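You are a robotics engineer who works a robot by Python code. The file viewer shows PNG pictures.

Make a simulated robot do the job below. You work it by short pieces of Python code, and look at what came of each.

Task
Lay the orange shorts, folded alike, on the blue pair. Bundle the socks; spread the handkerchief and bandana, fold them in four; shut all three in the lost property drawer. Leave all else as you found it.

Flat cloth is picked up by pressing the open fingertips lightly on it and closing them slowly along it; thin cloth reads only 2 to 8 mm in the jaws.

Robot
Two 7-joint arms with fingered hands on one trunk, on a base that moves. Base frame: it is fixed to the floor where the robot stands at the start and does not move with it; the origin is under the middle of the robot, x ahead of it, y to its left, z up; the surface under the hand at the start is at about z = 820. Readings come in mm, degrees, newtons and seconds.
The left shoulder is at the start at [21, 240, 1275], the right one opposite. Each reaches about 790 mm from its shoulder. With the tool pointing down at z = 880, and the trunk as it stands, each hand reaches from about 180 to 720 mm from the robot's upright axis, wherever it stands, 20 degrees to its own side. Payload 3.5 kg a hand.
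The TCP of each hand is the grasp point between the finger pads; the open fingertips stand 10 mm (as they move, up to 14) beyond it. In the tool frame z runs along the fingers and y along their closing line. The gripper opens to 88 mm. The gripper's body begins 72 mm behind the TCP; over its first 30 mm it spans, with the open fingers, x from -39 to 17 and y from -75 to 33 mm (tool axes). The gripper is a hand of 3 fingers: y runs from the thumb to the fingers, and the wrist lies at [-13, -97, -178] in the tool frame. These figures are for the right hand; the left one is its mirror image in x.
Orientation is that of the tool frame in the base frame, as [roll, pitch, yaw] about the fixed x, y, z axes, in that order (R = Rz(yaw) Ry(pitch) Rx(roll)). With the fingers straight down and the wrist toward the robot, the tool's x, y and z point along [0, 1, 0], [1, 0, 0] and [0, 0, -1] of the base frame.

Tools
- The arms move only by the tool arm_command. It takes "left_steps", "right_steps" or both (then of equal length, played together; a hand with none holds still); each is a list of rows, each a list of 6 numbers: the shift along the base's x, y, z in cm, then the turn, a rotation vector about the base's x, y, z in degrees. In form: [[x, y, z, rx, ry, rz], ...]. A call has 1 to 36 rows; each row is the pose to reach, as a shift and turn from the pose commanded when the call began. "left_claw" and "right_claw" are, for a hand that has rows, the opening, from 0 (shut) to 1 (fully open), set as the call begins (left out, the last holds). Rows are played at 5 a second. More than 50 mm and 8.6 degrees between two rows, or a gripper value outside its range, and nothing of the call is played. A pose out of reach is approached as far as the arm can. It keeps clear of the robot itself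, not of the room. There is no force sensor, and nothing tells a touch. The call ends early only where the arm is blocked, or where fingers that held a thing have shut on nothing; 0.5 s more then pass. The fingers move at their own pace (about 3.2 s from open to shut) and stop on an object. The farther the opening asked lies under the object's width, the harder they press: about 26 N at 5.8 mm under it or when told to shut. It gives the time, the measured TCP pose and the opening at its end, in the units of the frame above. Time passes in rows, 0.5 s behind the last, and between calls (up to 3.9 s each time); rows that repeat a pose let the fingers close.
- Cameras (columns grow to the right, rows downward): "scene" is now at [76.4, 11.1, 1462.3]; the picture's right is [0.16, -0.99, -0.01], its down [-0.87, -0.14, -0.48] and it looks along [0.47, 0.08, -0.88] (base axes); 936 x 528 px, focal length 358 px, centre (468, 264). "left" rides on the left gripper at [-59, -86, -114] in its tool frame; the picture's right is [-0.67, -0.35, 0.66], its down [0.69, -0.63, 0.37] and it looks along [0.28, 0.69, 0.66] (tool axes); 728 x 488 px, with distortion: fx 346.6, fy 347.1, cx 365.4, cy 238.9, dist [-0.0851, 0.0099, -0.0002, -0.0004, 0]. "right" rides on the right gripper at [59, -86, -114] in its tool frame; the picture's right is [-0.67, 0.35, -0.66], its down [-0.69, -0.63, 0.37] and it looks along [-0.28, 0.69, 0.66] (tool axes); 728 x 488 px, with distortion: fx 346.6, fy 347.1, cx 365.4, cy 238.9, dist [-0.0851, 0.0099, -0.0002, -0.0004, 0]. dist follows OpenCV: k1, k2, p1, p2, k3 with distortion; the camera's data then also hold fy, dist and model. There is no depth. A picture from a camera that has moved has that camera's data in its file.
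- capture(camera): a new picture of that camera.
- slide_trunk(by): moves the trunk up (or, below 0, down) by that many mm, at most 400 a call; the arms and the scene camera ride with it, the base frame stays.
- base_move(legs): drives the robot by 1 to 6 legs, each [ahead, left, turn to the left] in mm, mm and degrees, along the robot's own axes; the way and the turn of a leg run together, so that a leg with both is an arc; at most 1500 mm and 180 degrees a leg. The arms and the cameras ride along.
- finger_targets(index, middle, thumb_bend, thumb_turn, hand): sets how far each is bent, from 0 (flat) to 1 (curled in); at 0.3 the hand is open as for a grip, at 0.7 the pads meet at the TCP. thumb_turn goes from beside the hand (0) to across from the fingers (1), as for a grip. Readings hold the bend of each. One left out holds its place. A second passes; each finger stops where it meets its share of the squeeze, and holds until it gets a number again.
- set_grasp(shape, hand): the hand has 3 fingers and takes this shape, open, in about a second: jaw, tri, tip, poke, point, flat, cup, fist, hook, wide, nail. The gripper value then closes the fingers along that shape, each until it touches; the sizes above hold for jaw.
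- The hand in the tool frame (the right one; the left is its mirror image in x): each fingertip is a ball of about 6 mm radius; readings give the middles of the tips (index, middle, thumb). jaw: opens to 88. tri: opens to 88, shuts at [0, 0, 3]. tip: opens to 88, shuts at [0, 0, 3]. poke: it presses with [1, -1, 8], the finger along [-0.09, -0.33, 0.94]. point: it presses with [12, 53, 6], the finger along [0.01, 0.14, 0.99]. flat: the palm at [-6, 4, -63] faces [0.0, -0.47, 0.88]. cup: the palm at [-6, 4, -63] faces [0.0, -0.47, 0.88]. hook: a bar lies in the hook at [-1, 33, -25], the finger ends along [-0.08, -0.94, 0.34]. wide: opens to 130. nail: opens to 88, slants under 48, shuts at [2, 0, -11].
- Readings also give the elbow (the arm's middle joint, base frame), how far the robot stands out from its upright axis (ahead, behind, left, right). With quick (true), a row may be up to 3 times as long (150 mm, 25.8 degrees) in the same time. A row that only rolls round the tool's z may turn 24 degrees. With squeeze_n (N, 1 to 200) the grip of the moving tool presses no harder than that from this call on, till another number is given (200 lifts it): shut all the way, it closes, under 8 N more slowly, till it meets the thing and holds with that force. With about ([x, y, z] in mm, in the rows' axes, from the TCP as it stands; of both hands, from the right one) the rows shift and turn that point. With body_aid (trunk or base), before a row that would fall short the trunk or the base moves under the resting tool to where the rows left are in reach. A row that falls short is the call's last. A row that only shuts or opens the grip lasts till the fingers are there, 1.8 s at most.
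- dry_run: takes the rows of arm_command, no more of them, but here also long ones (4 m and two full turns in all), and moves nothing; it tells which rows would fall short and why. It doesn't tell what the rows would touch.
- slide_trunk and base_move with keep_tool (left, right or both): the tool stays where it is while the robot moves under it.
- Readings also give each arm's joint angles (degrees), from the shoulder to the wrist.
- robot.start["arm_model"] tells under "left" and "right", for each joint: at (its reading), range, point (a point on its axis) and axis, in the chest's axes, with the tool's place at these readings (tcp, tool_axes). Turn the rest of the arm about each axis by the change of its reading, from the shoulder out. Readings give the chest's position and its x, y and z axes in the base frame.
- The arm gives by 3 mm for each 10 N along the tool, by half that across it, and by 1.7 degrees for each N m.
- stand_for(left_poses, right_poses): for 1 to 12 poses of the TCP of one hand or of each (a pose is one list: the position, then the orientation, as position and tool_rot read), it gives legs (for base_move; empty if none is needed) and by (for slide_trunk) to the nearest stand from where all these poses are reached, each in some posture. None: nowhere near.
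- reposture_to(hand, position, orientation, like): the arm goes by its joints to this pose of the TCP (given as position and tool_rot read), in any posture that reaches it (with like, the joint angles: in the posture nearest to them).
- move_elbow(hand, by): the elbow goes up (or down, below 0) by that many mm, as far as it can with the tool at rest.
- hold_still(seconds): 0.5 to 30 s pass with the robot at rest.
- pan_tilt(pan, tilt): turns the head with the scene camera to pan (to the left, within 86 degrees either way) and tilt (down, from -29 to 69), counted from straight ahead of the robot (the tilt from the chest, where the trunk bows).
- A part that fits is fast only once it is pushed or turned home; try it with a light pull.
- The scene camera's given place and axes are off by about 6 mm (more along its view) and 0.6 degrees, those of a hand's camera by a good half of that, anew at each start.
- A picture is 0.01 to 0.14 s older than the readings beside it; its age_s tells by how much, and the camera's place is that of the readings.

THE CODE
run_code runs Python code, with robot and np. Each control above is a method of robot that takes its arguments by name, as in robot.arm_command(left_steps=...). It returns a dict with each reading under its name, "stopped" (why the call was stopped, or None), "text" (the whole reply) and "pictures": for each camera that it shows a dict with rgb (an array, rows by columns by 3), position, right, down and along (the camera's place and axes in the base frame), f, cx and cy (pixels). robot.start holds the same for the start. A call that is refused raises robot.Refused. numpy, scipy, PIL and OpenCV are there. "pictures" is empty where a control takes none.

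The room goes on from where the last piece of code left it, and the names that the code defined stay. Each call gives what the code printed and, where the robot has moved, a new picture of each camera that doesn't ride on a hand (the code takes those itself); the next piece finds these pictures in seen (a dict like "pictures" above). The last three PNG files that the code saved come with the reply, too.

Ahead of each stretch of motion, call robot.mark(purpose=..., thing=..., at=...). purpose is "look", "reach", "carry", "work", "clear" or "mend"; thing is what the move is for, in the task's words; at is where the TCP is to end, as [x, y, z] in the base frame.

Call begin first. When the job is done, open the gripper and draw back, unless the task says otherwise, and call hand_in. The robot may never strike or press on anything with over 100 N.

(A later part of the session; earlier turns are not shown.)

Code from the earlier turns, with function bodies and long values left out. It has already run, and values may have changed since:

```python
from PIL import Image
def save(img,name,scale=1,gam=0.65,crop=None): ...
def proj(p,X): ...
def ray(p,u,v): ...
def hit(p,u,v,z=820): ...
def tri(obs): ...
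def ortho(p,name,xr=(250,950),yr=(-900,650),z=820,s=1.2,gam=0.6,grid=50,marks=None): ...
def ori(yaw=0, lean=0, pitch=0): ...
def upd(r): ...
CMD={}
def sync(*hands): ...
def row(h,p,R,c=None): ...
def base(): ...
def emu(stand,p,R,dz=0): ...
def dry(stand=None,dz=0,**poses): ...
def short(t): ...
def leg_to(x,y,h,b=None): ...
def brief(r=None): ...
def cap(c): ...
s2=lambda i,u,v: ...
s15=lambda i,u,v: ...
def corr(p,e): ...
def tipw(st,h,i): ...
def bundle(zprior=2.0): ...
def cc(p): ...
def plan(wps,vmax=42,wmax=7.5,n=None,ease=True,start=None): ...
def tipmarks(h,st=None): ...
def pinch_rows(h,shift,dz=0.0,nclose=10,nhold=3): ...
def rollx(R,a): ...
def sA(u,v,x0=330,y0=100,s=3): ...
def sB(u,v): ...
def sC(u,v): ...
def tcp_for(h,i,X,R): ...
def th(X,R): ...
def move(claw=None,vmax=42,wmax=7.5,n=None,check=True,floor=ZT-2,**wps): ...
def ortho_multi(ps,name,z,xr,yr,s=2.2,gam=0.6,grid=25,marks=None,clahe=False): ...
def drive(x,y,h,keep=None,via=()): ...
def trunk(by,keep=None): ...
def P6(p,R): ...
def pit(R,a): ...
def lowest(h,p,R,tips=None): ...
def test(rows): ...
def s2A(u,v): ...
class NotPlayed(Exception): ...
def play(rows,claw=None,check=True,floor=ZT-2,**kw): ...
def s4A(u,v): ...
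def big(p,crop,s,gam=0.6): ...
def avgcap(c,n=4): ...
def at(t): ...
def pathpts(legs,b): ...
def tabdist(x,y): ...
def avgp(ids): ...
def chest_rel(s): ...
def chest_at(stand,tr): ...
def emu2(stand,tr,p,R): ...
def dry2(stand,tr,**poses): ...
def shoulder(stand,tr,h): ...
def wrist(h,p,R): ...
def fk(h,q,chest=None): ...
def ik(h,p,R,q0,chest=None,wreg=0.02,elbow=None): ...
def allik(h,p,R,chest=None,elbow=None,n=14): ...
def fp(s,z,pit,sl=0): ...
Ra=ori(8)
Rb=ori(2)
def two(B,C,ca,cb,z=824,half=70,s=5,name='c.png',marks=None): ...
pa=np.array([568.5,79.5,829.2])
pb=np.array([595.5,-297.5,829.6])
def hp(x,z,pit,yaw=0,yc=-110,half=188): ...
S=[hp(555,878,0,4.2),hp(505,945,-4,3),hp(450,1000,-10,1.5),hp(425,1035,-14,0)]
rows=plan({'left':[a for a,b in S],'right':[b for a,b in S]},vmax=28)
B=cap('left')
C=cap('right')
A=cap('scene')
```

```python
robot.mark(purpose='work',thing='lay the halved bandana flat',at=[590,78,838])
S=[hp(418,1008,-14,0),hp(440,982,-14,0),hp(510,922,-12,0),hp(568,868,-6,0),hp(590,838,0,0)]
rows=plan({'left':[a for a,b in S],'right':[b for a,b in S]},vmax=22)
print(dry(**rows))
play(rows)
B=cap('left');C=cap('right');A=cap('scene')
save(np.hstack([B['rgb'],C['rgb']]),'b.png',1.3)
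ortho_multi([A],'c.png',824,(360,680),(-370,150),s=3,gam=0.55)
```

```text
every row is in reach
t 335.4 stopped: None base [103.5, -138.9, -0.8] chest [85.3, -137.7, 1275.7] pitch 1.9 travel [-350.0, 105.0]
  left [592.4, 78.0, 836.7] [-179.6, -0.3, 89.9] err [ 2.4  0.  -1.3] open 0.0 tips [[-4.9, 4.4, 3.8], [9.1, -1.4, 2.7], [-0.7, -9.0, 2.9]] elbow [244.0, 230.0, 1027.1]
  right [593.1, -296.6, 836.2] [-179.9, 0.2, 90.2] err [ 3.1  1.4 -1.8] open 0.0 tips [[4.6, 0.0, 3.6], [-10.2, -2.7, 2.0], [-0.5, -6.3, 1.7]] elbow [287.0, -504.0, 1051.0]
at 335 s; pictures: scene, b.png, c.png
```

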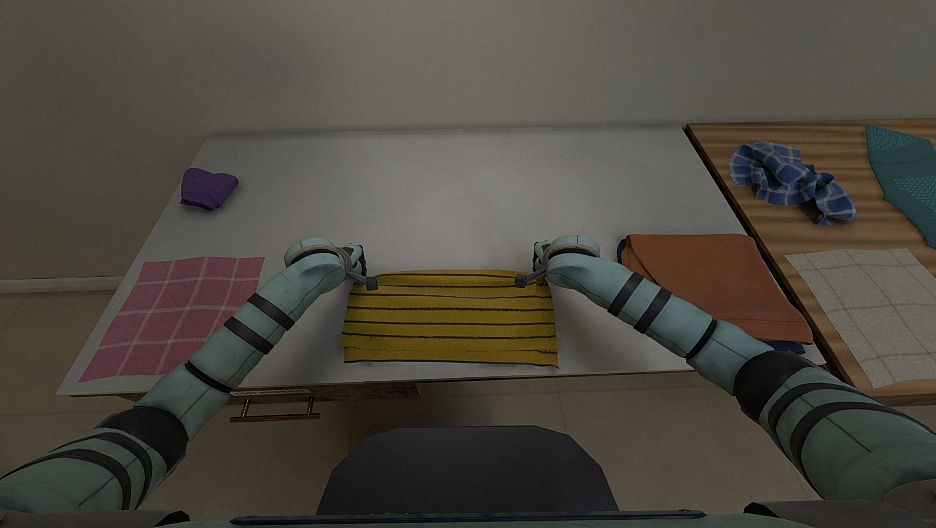

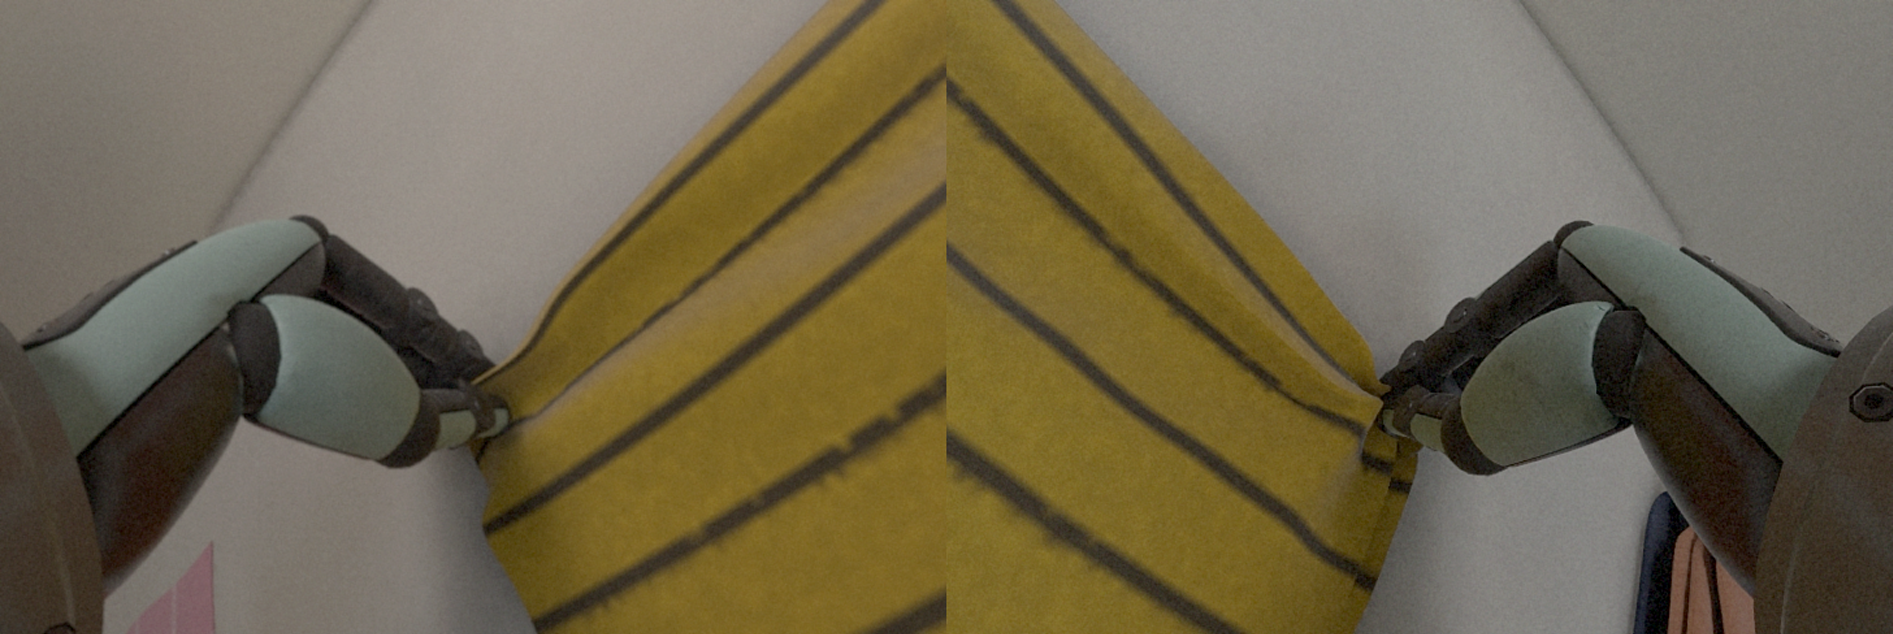

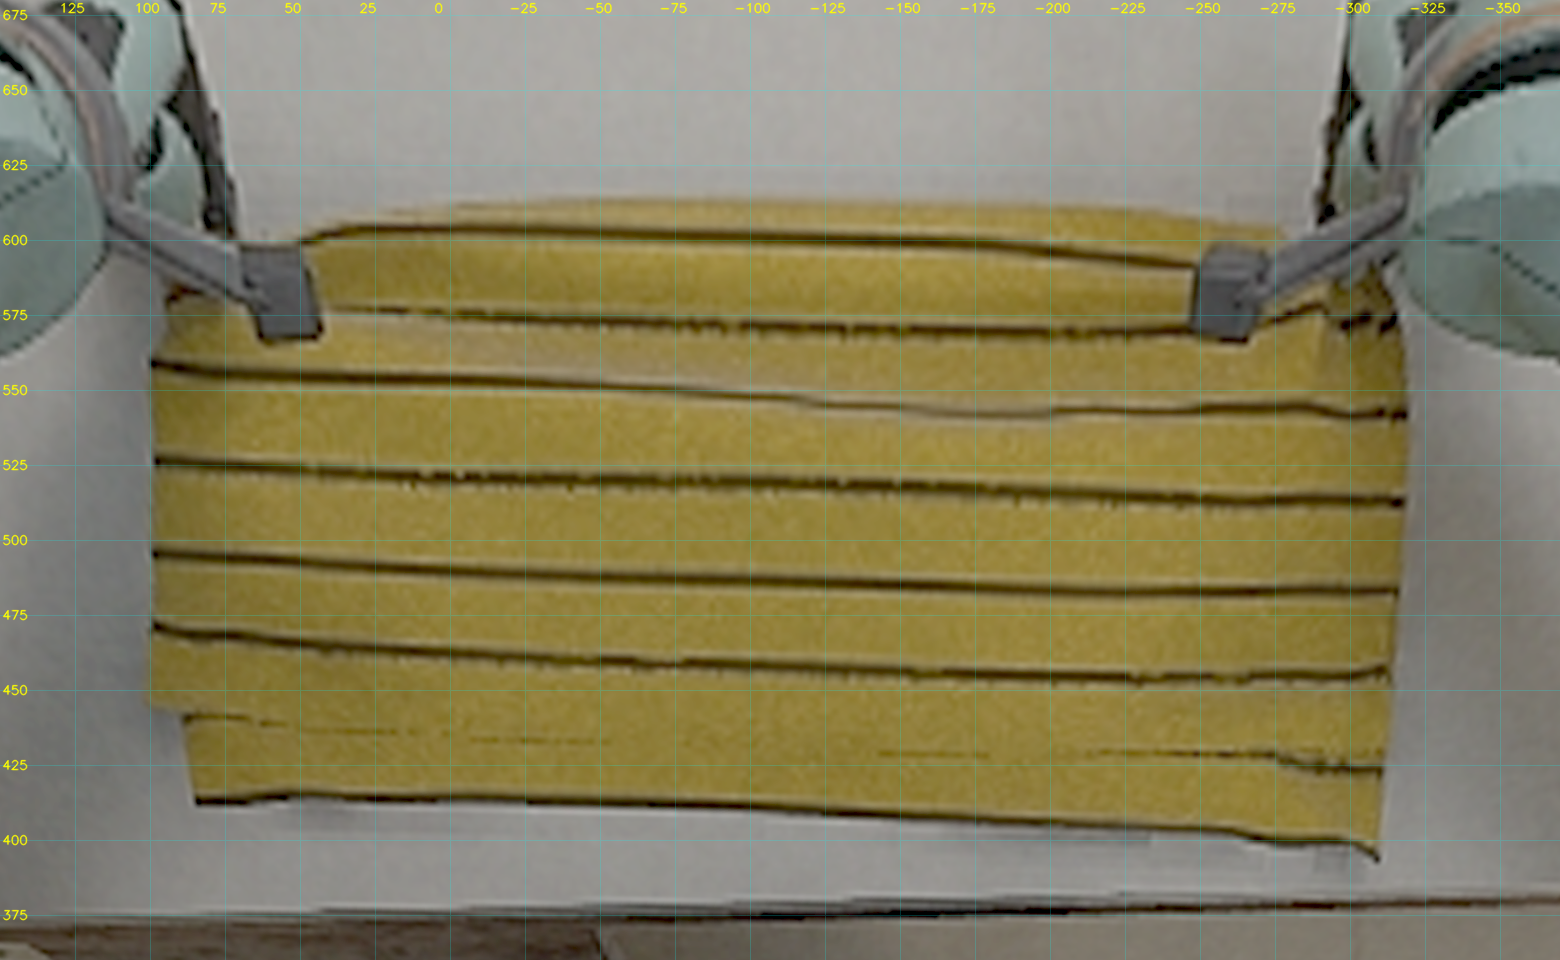

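```python
robot.mark(purpose='clear',thing='bandana',at=[600,78,890])
play({'left':pinch_rows('left',8,1,6,0),'right':pinch_rows('right',8,1,6,0)},claw={'left':0.5,'right':0.5})
a0,_=CMD['left']; b0,_=CMD['right']
robot.mark(purpose='reach',thing='middle line of the bandana',at=[600,-108,831])
rows=plan({'left':[(a0+[0,0,38],ori(-6)),(np.array([598,0,895.]),ori(-45)),(np.array([598,-100,880.]),ori(-91,-4))],
           'right':[(b0+[-4,0,38],ori(6)),(np.array([520,-205,895.]),ori(45)),(np.array([447,-112,880.]),ori(89))]},vmax=32)
print(len(rows['left']),dry(**rows))
play(rows)
B=cap('left');C=cap('right');A=cap('scene')
save(np.hstack([B['rgb'],C['rgb']]),'b.png',1.3)
ortho_multi([A],'c.png',824,(360,680),(-370,150),s=3,gam=0.55)
```

```text
t 336.8 stopped: None base [103.5, -138.9, -0.8] chest [85.5, -137.8, 1275.7] pitch 1.9 travel [-350.0, 105.0]
  left [600.3, 77.6, 837.6] [-179.6, -0.3, 89.9] err [ 2.3 -0.4 -1.4] open 43.5 tips [[-5.2, 28.3, 3.8], [9.3, 28.0, 3.3], [-0.1, -28.5, 3.0]] elbow [251.0, 228.0, 1029.0]
  right [600.9, -297.0, 837.0] [-179.9, 0.3, 90.1] err [ 2.9  1.  -2. ] open 43.5 tips [[5.0, 27.7, 5.0], [-9.5, 27.7, 4.1], [0.9, -29.1, 2.9]] elbow [291.0, -501.0, 1053.0]
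15 every row is in reach
t 340.2 stopped: None base [103.5, -138.9, -0.8] chest [86.0, -137.9, 1275.7] pitch 1.9 travel [-350.0, 105.0]
  left [600.6, -100.5, 878.6] [-180.0, -4.1, -1.0] err [ 2.6 -0.5 -1.4] open 43.5 tips [[-5.2, 28.3, 3.8], [9.3, 28.0, 3.3], [-0.1, -28.5, 3.0]] elbow [367.0, 162.0, 1091.0]
  right [449.3, -110.7, 878.5] [-179.9, -0.1, 178.9] err [ 2.3  1.3 -1.5] open 43.7 tips [[5.0, 27.7, 5.0], [-9.5, 27.7, 4.1], [0.9, -29.1, 2.9]] elbow [356.0, -473.0, 1099.0]
at 340 s; pictures: scene, b.png, c.png
```

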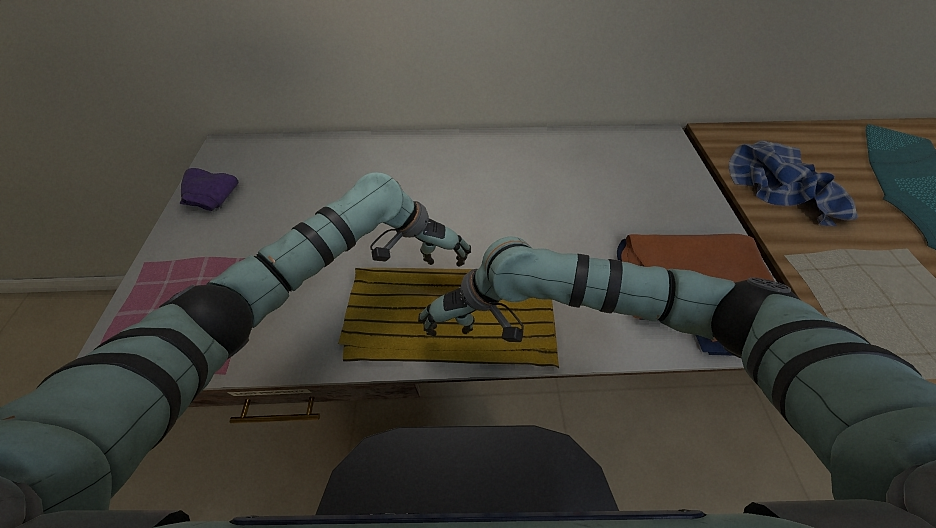

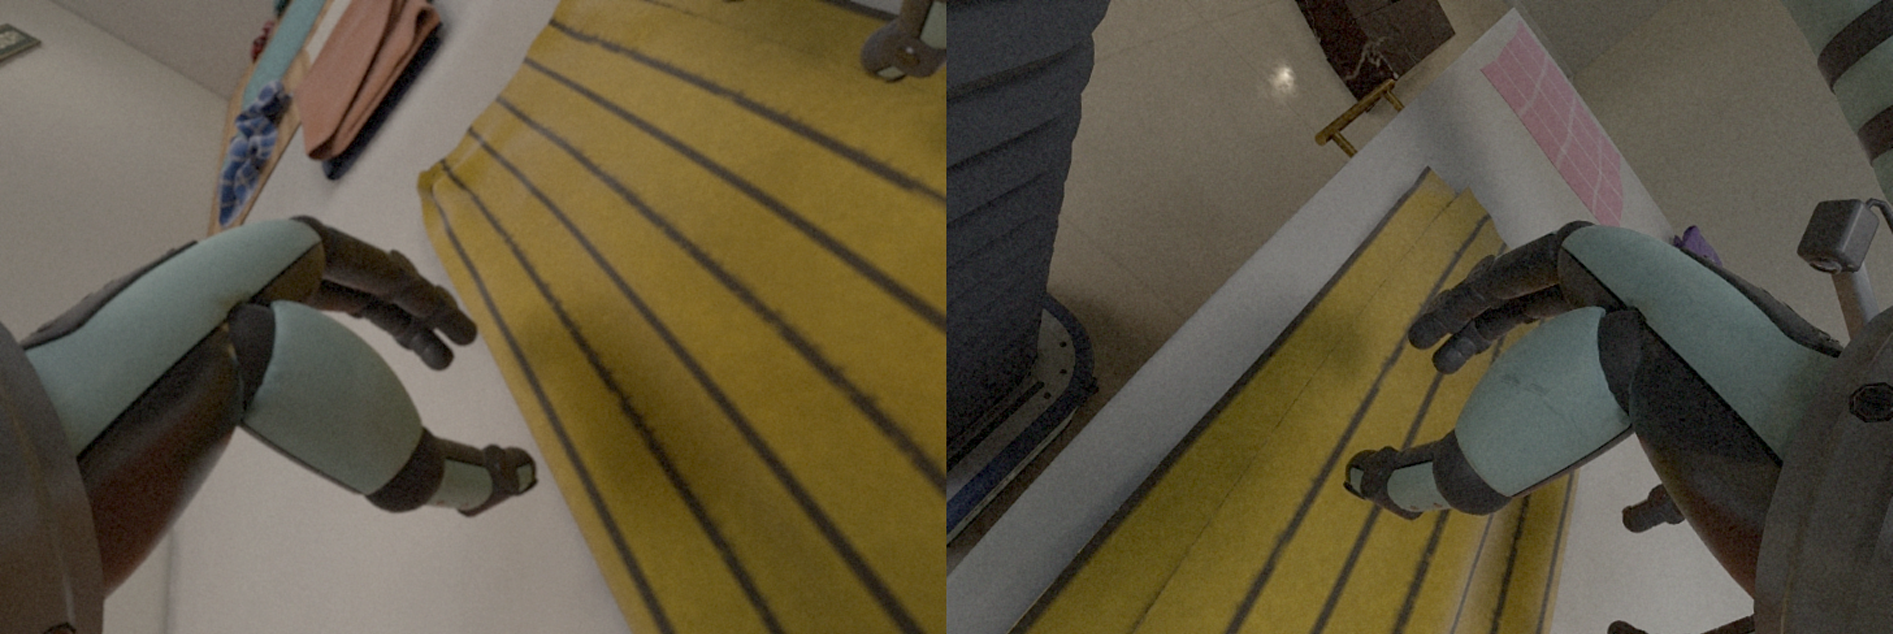

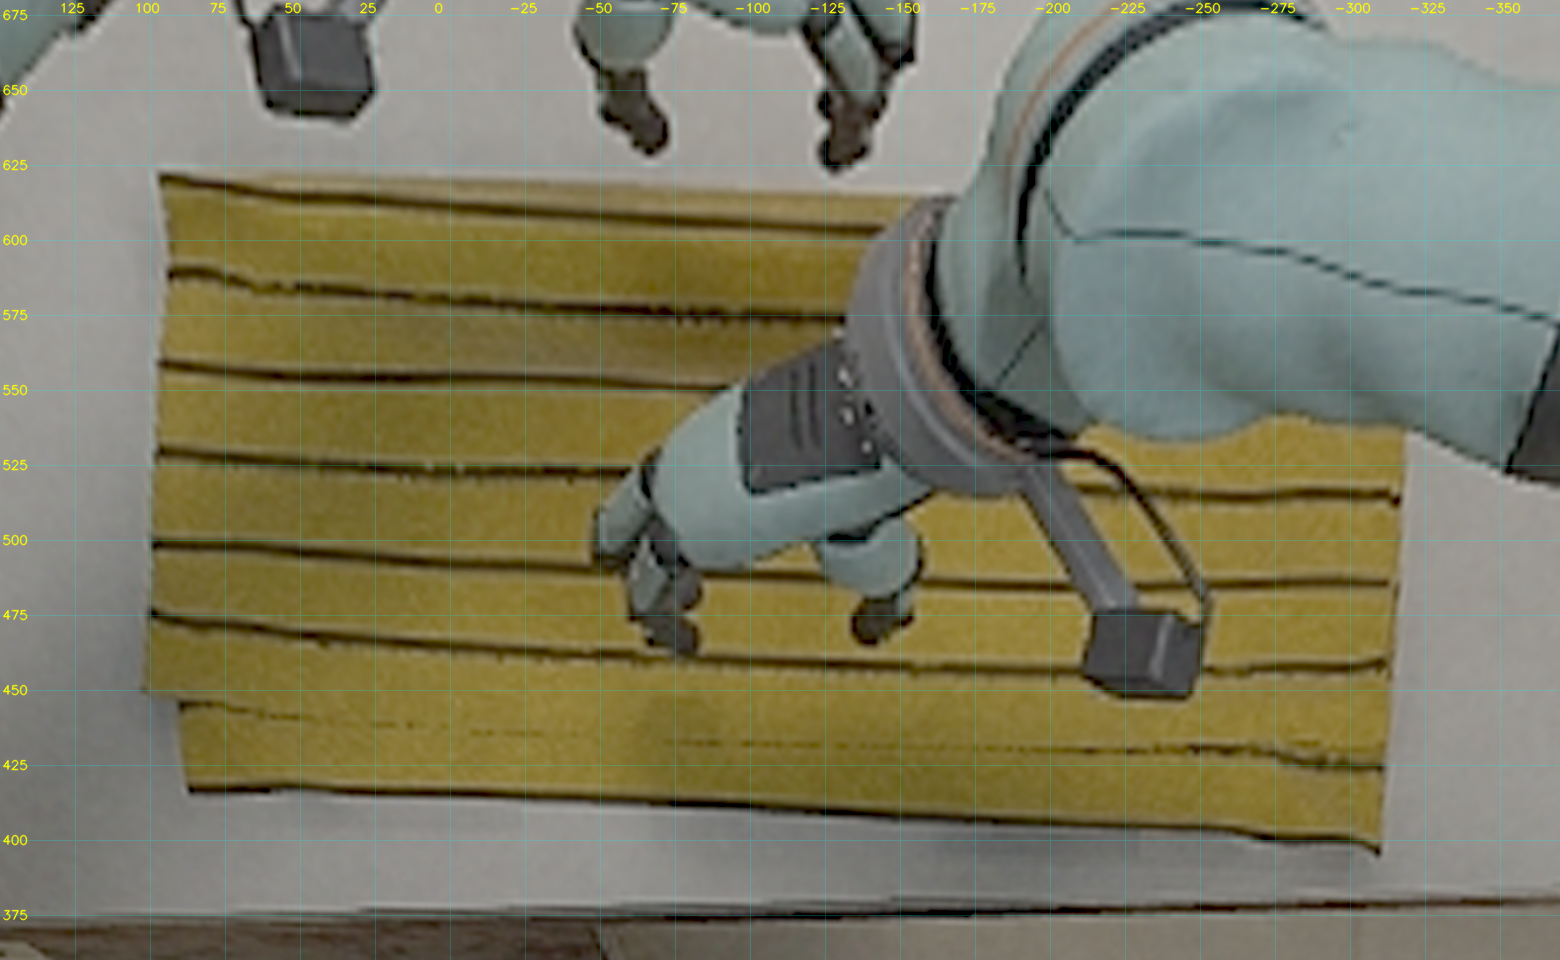

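```python
Ra=ori(-91,-2); Rb=ori(89)
pa=np.array([598.,-107,829.8]); pb=np.array([446.,-105,830.4])
move(left=[(pa+[0,0,18],Ra),(pa,Ra)],right=[(pb+[0,0,18],Rb),(pb,Rb)],vmax=16,floor=815)
print(np.round(tipmarks('left')+tipmarks('right'),1))
play({'left':pinch_rows('left',0,0,9,3),'right':pinch_rows('right',0,0,9,3)},claw={'left':0,'right':0},floor=815)
B=cap('left');C=cap('right');A=cap('scene')
save(np.hstack([B['rgb'],C['rgb']]),'b.png',1.3)
ortho_multi([A],'c.png',824,(360,680),(-370,150),s=3,gam=0.55)
```

```text
t 341.6 stopped: None base [103.5, -138.9, -0.8] chest [84.7, -138.1, 1275.8] pitch 1.8 travel [-350.0, 105.0]
  left [600.6, -107.7, 830.4] [179.9, -2.1, -0.9] err [ 2.6 -0.7  0.6] open 43.7 tips [[-5.2, 28.3, 3.8], [9.3, 28.0, 3.3], [-0.1, -28.8, 2.2]] elbow [366.0, 129.0, 1083.0]
  right [449.0, -103.7, 831.0] [179.8, 0.0, 178.8] err [3.  1.3 0.6] open 43.5 tips [[4.9, 25.7, 4.4], [-9.9, 26.8, 3.7], [0.9, -29.1, 2.9]] elbow [344.0, -456.0, 1077.0]
[[ 595.1 -135.9  826.5]
 [ 609.6 -135.9  827.5]
 [ 601.   -78.9  828.1]
 [ 444.6  -77.9  826.7]
 [ 459.5  -77.1  827.4]
 [ 447.5 -132.8  828. ]]
t 346.1 stopped: None base [103.5, -138.9, -0.8] chest [84.5, -137.8, 1275.7] pitch 1.8 travel [-350.0, 105.0]
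  left [600.6, -107.6, 831.0] [179.8, -2.1, -0.9] err [ 2.6 -0.6  1.2] open 0.0 tips [[-5.0, 2.0, 2.3], [9.6, 2.9, 4.0], [-0.1, -10.6, 2.1]] elbow [366.0, 129.0, 1083.0]
  right [449.0, -103.5, 831.5] [180.0, 0.0, 178.8] err [3.  1.5 1.1] open 0.0 tips [[4.9, 0.4, 3.4], [-8.5, 4.3, 3.3], [-2.7, -9.2, 1.9]] elbow [345.0, -456.0, 1078.0]
at 346 s; pictures: scene, b.png, c.png
```

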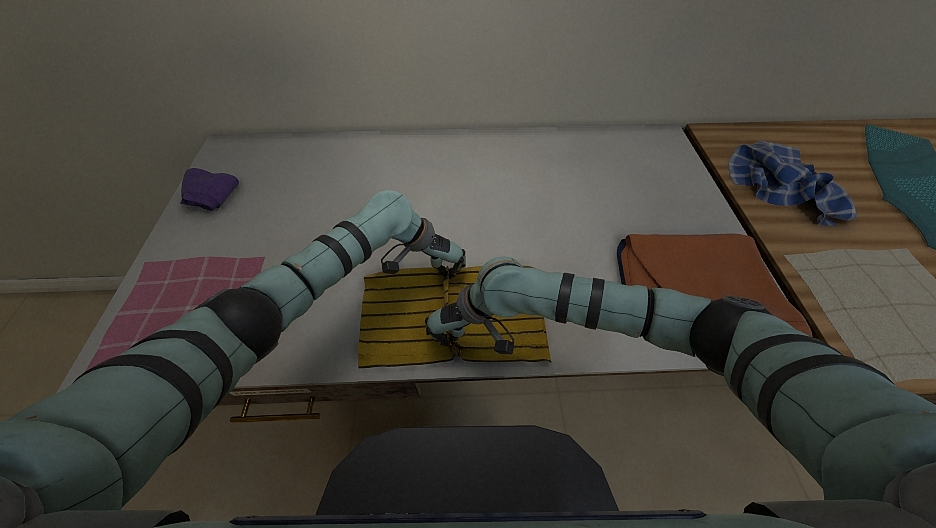

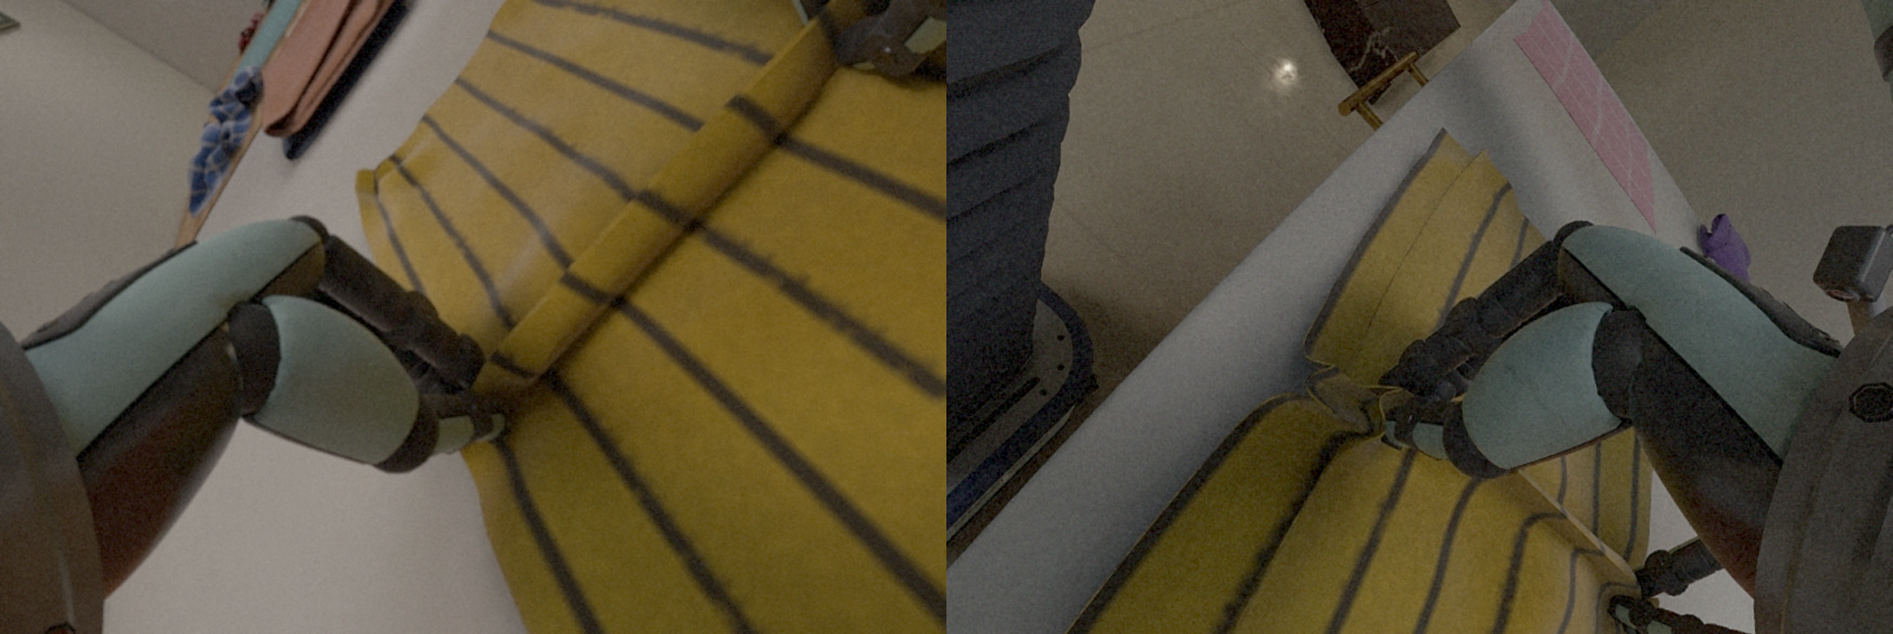

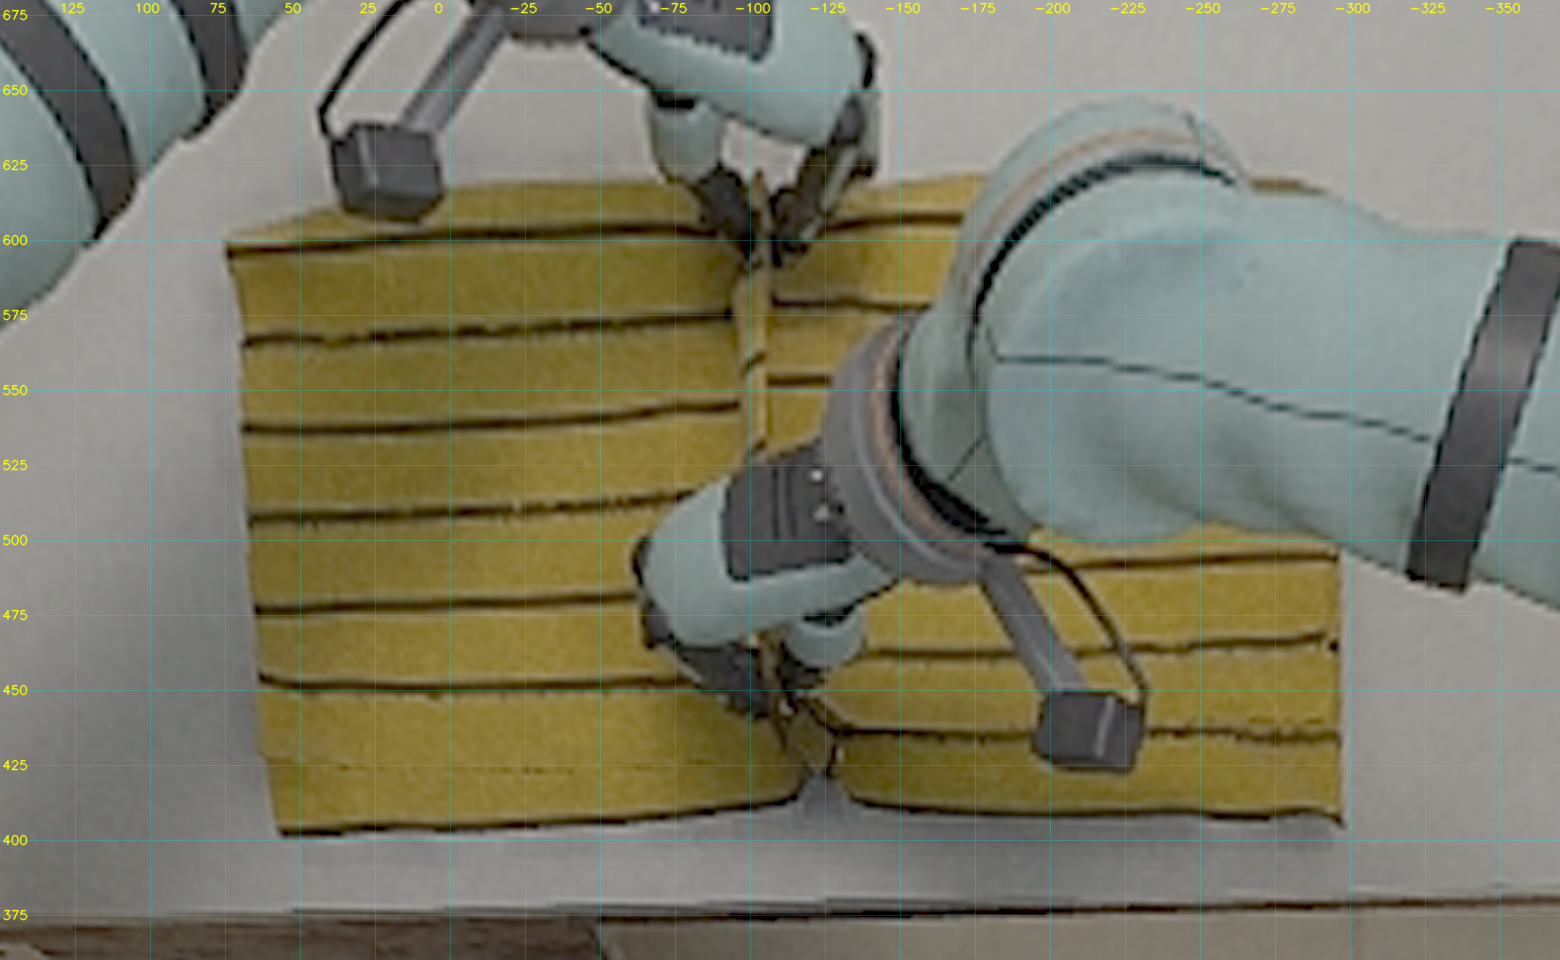

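```python
robot.mark(purpose='work',thing='fold the bandana in four',at=[598,88,842])
def qp(y,z,pit=0): return (np.array([598.,y-2,z]),ori(-91,-2,pit)),(np.array([446.,y,z]),ori(89,0,-pit))
S=[qp(-105,880),qp(-108,1036,4)]
rows=plan({'left':[a for a,b in S],'right':[b for a,b in S]},vmax=24)
S3=[qp(-108,1036,4),qp(-92,1000,6),qp(-20,940,10),qp(55,875,14),qp(86,843,16)]
print(dry(**rows),dry(left=[a for a,b in S3],right=[b for a,b in S3]))
play(rows,floor=815)
B=cap('left');C=cap('right');A=cap('scene')
save(np.hstack([B['rgb'],C['rgb']]),'b.png',1.3)
save(A['rgb'],'a.png',3.4,crop=(260,160,680,420))
```

```text
every row is in reach right hand would fall short: row 5 (row 5: the arm would meet the robot's body; short by 16.0 mm and 1.0 degrees; the last pose is in reach with the trunk moved by -200.0 mm
t 348.5 stopped: None base [103.5, -138.9, -0.8] chest [86.5, -137.7, 1275.7] pitch 1.9 travel [-350.0, 105.0]
  left [600.7, -109.9, 1035.0] [176.1, -2.1, -0.9] err [ 2.7  0.1 -1. ] open 0.0 tips [[-5.4, 0.4, 3.4], [9.6, 2.9, 4.0], [-0.1, -10.6, 2.1]] elbow [399.0, 190.0, 1153.0]
  right [449.1, -107.1, 1034.5] [-176.2, -0.2, 179.0] err [ 3.1  0.9 -1.5] open 0.0 tips [[4.9, 0.4, 3.4], [-8.5, 4.3, 3.3], [-3.3, -9.0, 2.3]] elbow [412.0, -476.0, 1202.0]
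at 350 s; pictures: scene, b.png, a.png
```

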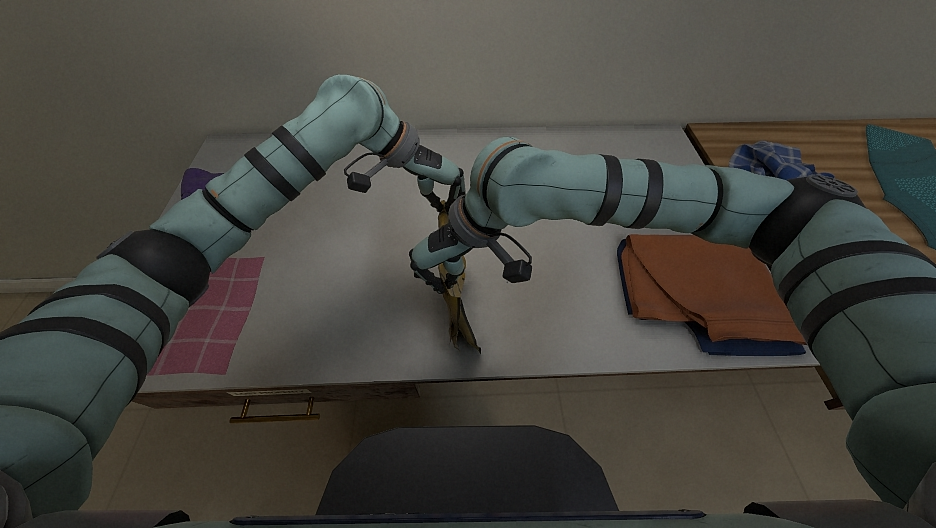

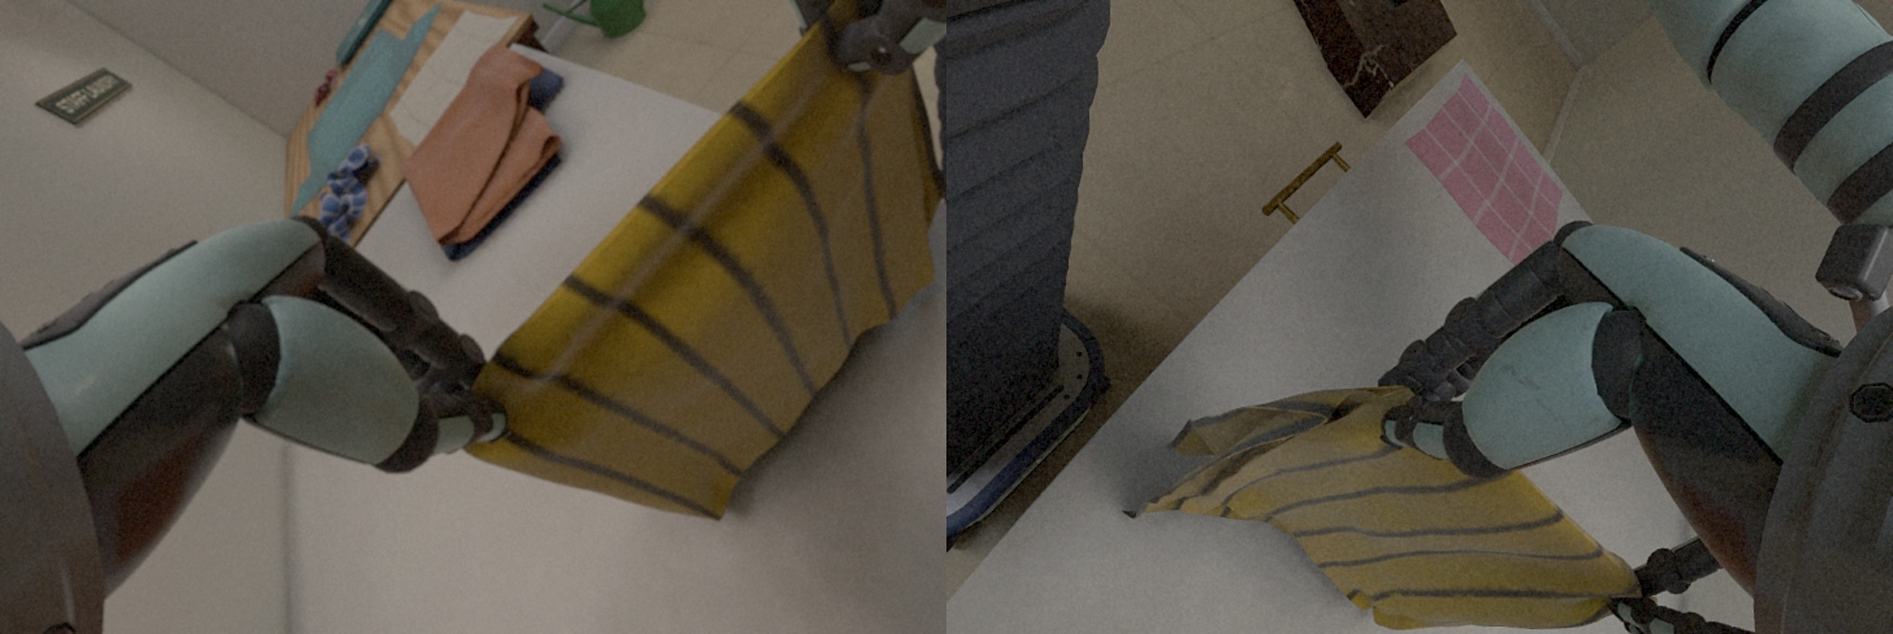

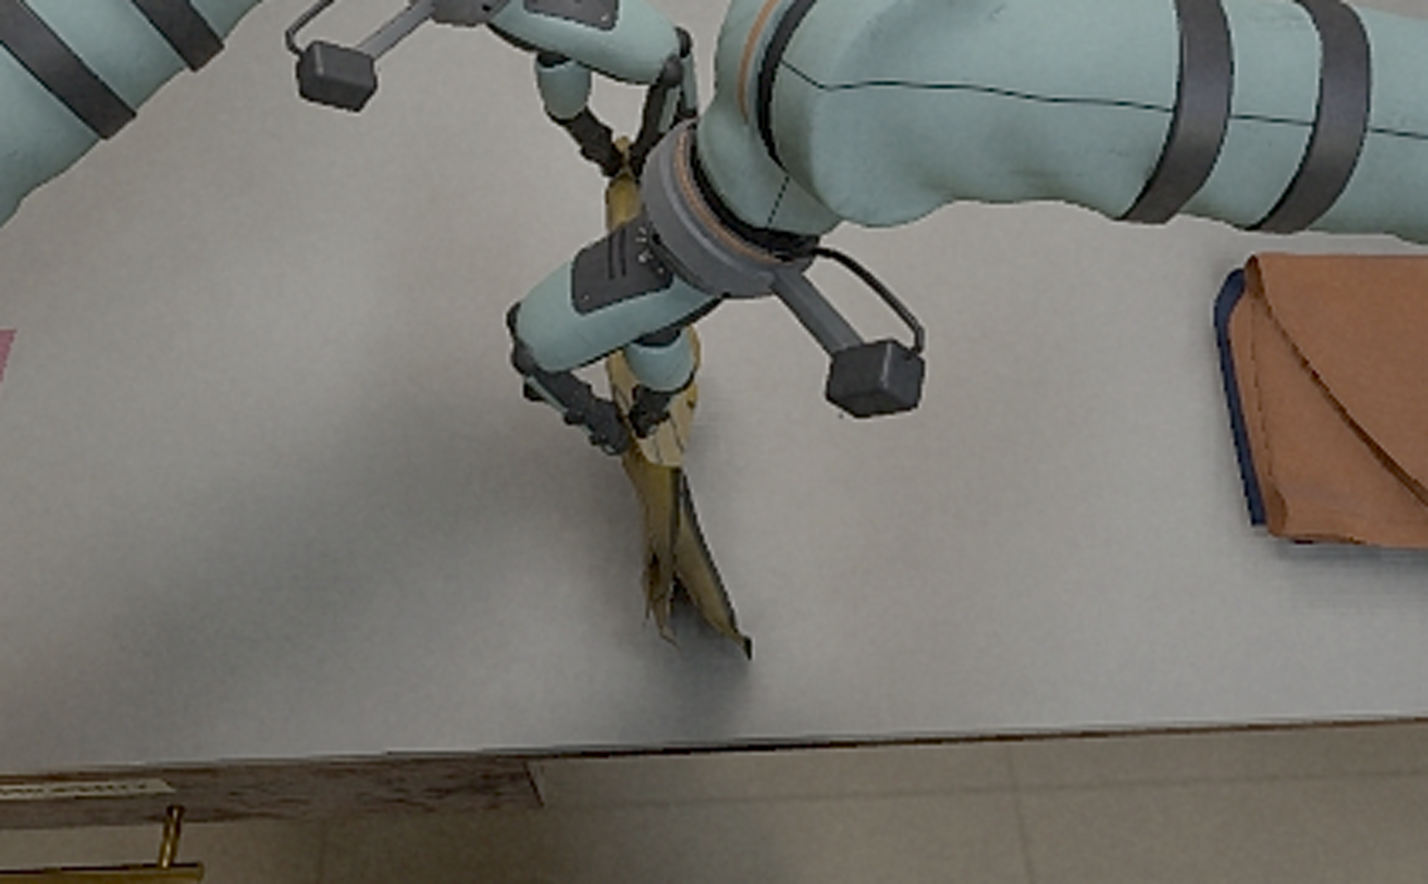

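```python
def qp(y,z,pl=0,pr=0,dx=0): return (np.array([598.+dx,y-2,z]),ori(-91,-2,pl)),(np.array([446.+dx,y,z]),ori(89,0,-pr))
S3=[qp(-100,1014,5,4,-4),qp(-75,988,7,4,-8),qp(-15,935,10,3,-10),qp(55,872,14,2,-10),qp(84,842,16,0,-10)]
rows=plan({'left':[a for a,b in S3],'right':[b for a,b in S3]},vmax=20)
t=dry(**rows); print(len(rows['left']),t)
if t.startswith('every'):
    play(rows)
    B=cap('left');C=cap('right');A=cap('scene')
    save(np.hstack([B['rgb'],C['rgb']]),'b.png',1.3)
    ortho_multi([A],'c.png',826,(360,680),(-200,200),s=3,gam=0.55)
```

```text
15 every row is in reach
t 354.0 stopped: None base [103.5, -138.9, -0.8] chest [86.1, -135.9, 1274.4] pitch 1.9 travel [-350.0, 105.0]
  left [590.7, 82.8, 840.6] [164.2, -2.0, -0.6] err [ 2.7  0.8 -1.4] open 0.0 tips [[-5.4, 0.4, 3.4], [9.6, 2.9, 4.0], [-0.1, -10.6, 2.1]] elbow [325.0, 230.0, 1078.0]
  right [438.5, 84.8, 840.6] [-179.7, 0.0, 179.0] err [ 2.5  0.8 -1.4] open 0.0 tips [[4.9, 0.4, 3.4], [-8.5, 4.3, 3.3], [-3.3, -9.0, 2.3]] elbow [368.0, -272.0, 1116.0]
at 354 s; pictures: scene, b.png, c.png
```

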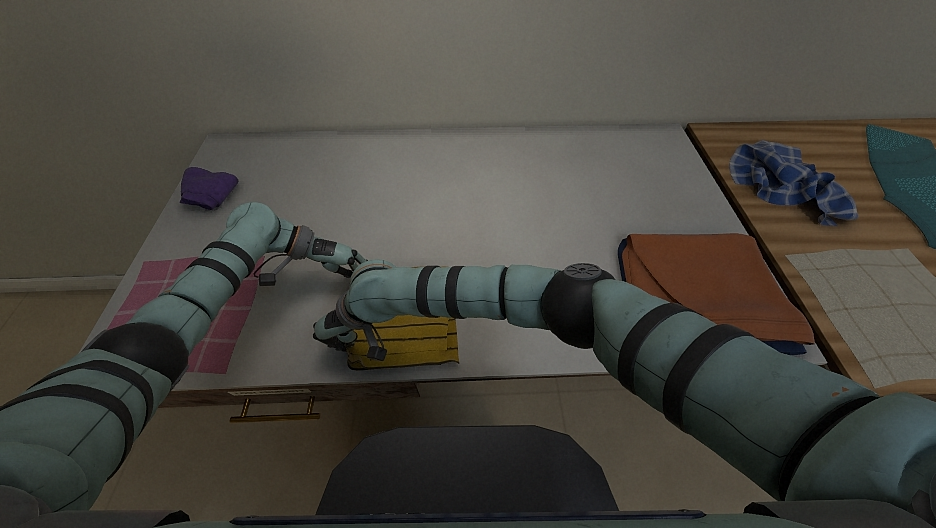

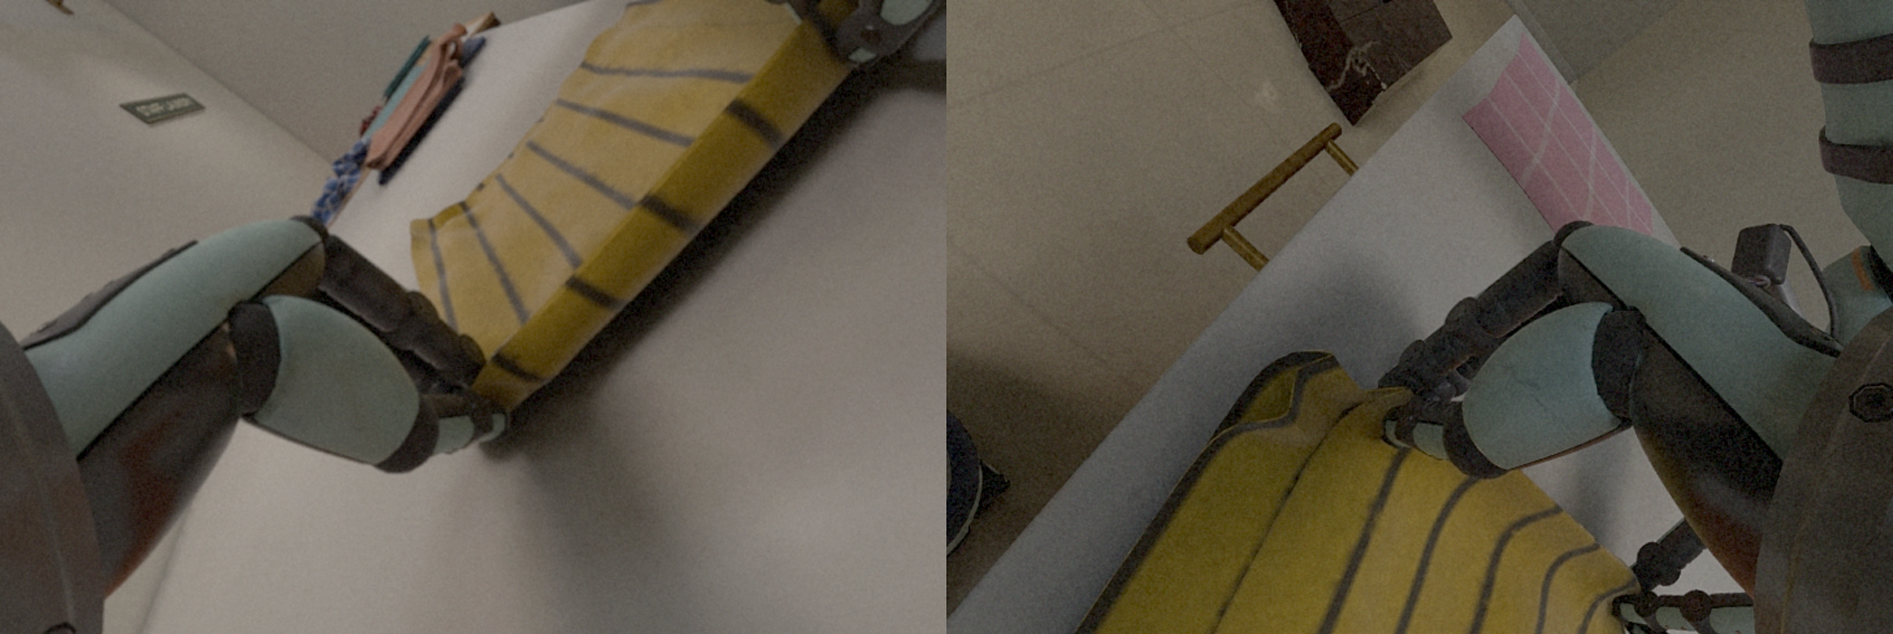

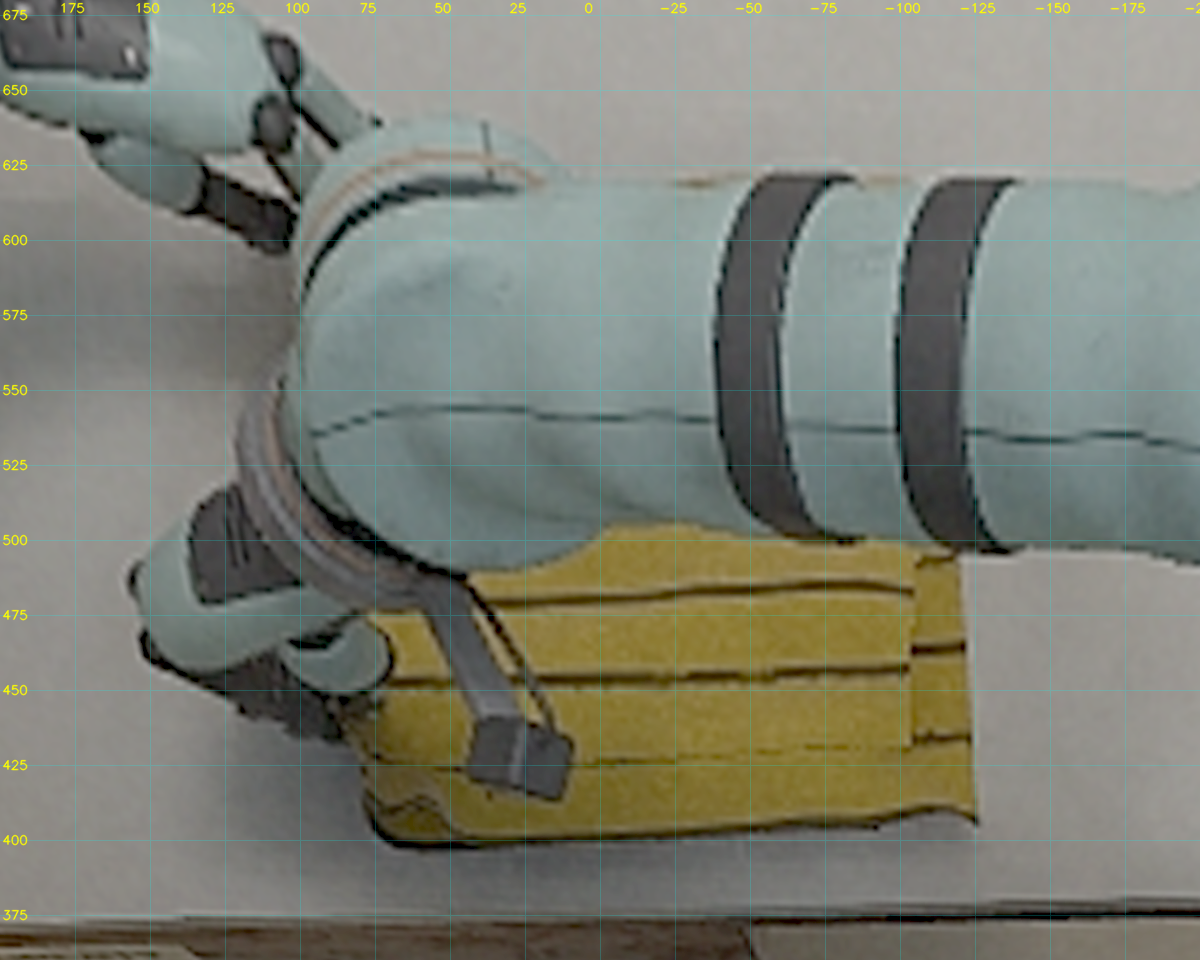

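```python
robot.mark(purpose='clear',thing='bandana',at=[560,60,920])
a0,Ra=CMD['left']; b0,Rb=CMD['right']
k=np.linspace(0,1,7)[1:]
play({'left':[(a0+np.array([0,8,3.])*t,Ra) for t in k],'right':[(b0+np.array([0,4,2.])*t,Rb) for t in k]},claw={'left':0.5,'right':0.5})
a0,Ra=CMD['left']; b0,Rb=CMD['right']
robot.mark(purpose='reach',thing='handkerchief, middle line',at=[515,548,831])
bx=base()
rows=plan({'left':[(a0+[0,4,40],ori(-86,-2,14)),(np.array([560,70,925.]),ori(-45,0,6)),(np.array([505,-12,925.]),ori(0))],
           'right':[(b0+[0,-2,40],ori(85)),(np.array([465,-95,925.]),ori(45)),(np.array([515,-250,925.]),ori(0))]},vmax=36)
print(len(rows['left']),dry(**rows))
play(rows)
B=cap('left');C=cap('right');A=cap('scene')
save(np.hstack([B['rgb'],C['rgb']]),'b.png',1.3)
ortho_multi([A],'c.png',826,(360,680),(-200,600),s=2.3,gam=0.55)
```

```text
t 356.1 stopped: None base [103.5, -138.9, -0.8] chest [86.2, -135.8, 1274.5] pitch 1.9 travel [-350.0, 105.0]
  left [589.8, 90.3, 844.1] [164.2, -2.0, -0.6] err [ 1.8  0.3 -0.9] open 43.7 tips [[-4.9, 28.1, 2.4], [9.2, 27.4, 4.7], [0.3, -29.3, 2.2]] elbow [323.0, 234.0, 1080.0]
  right [438.8, 88.6, 842.2] [-179.7, 0.0, 179.0] err [ 2.8  0.6 -1.8] open 44.1 tips [[4.9, 27.5, 2.9], [-8.3, 28.1, 2.6], [-0.1, -30.0, 1.3]] elbow [371.0, -267.0, 1124.0]
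16 every row is in reach
t 360.5 stopped: None base [103.5, -138.9, -0.8] chest [85.1, -138.0, 1275.5] pitch 1.8 travel [-350.0, 105.0]
  left [506.9, -11.6, 924.4] [-179.9, 0.0, 90.1] err [ 1.9  0.4 -0.6] open 43.7 tips [[-4.9, 28.1, 2.4], [9.2, 27.4, 4.7], [0.3, -29.3, 2.2]] elbow [221.0, 194.0, 1002.0]
  right [517.7, -249.9, 923.6] [-179.8, 0.1, 89.9] err [ 2.7  0.1 -1.4] open 44.1 tips [[4.9, 27.5, 2.9], [-8.3, 28.1, 2.6], [-0.1, -30.0, 1.3]] elbow [345.0, -538.0, 1133.0]
at 361 s; pictures: scene, b.png, c.png
```

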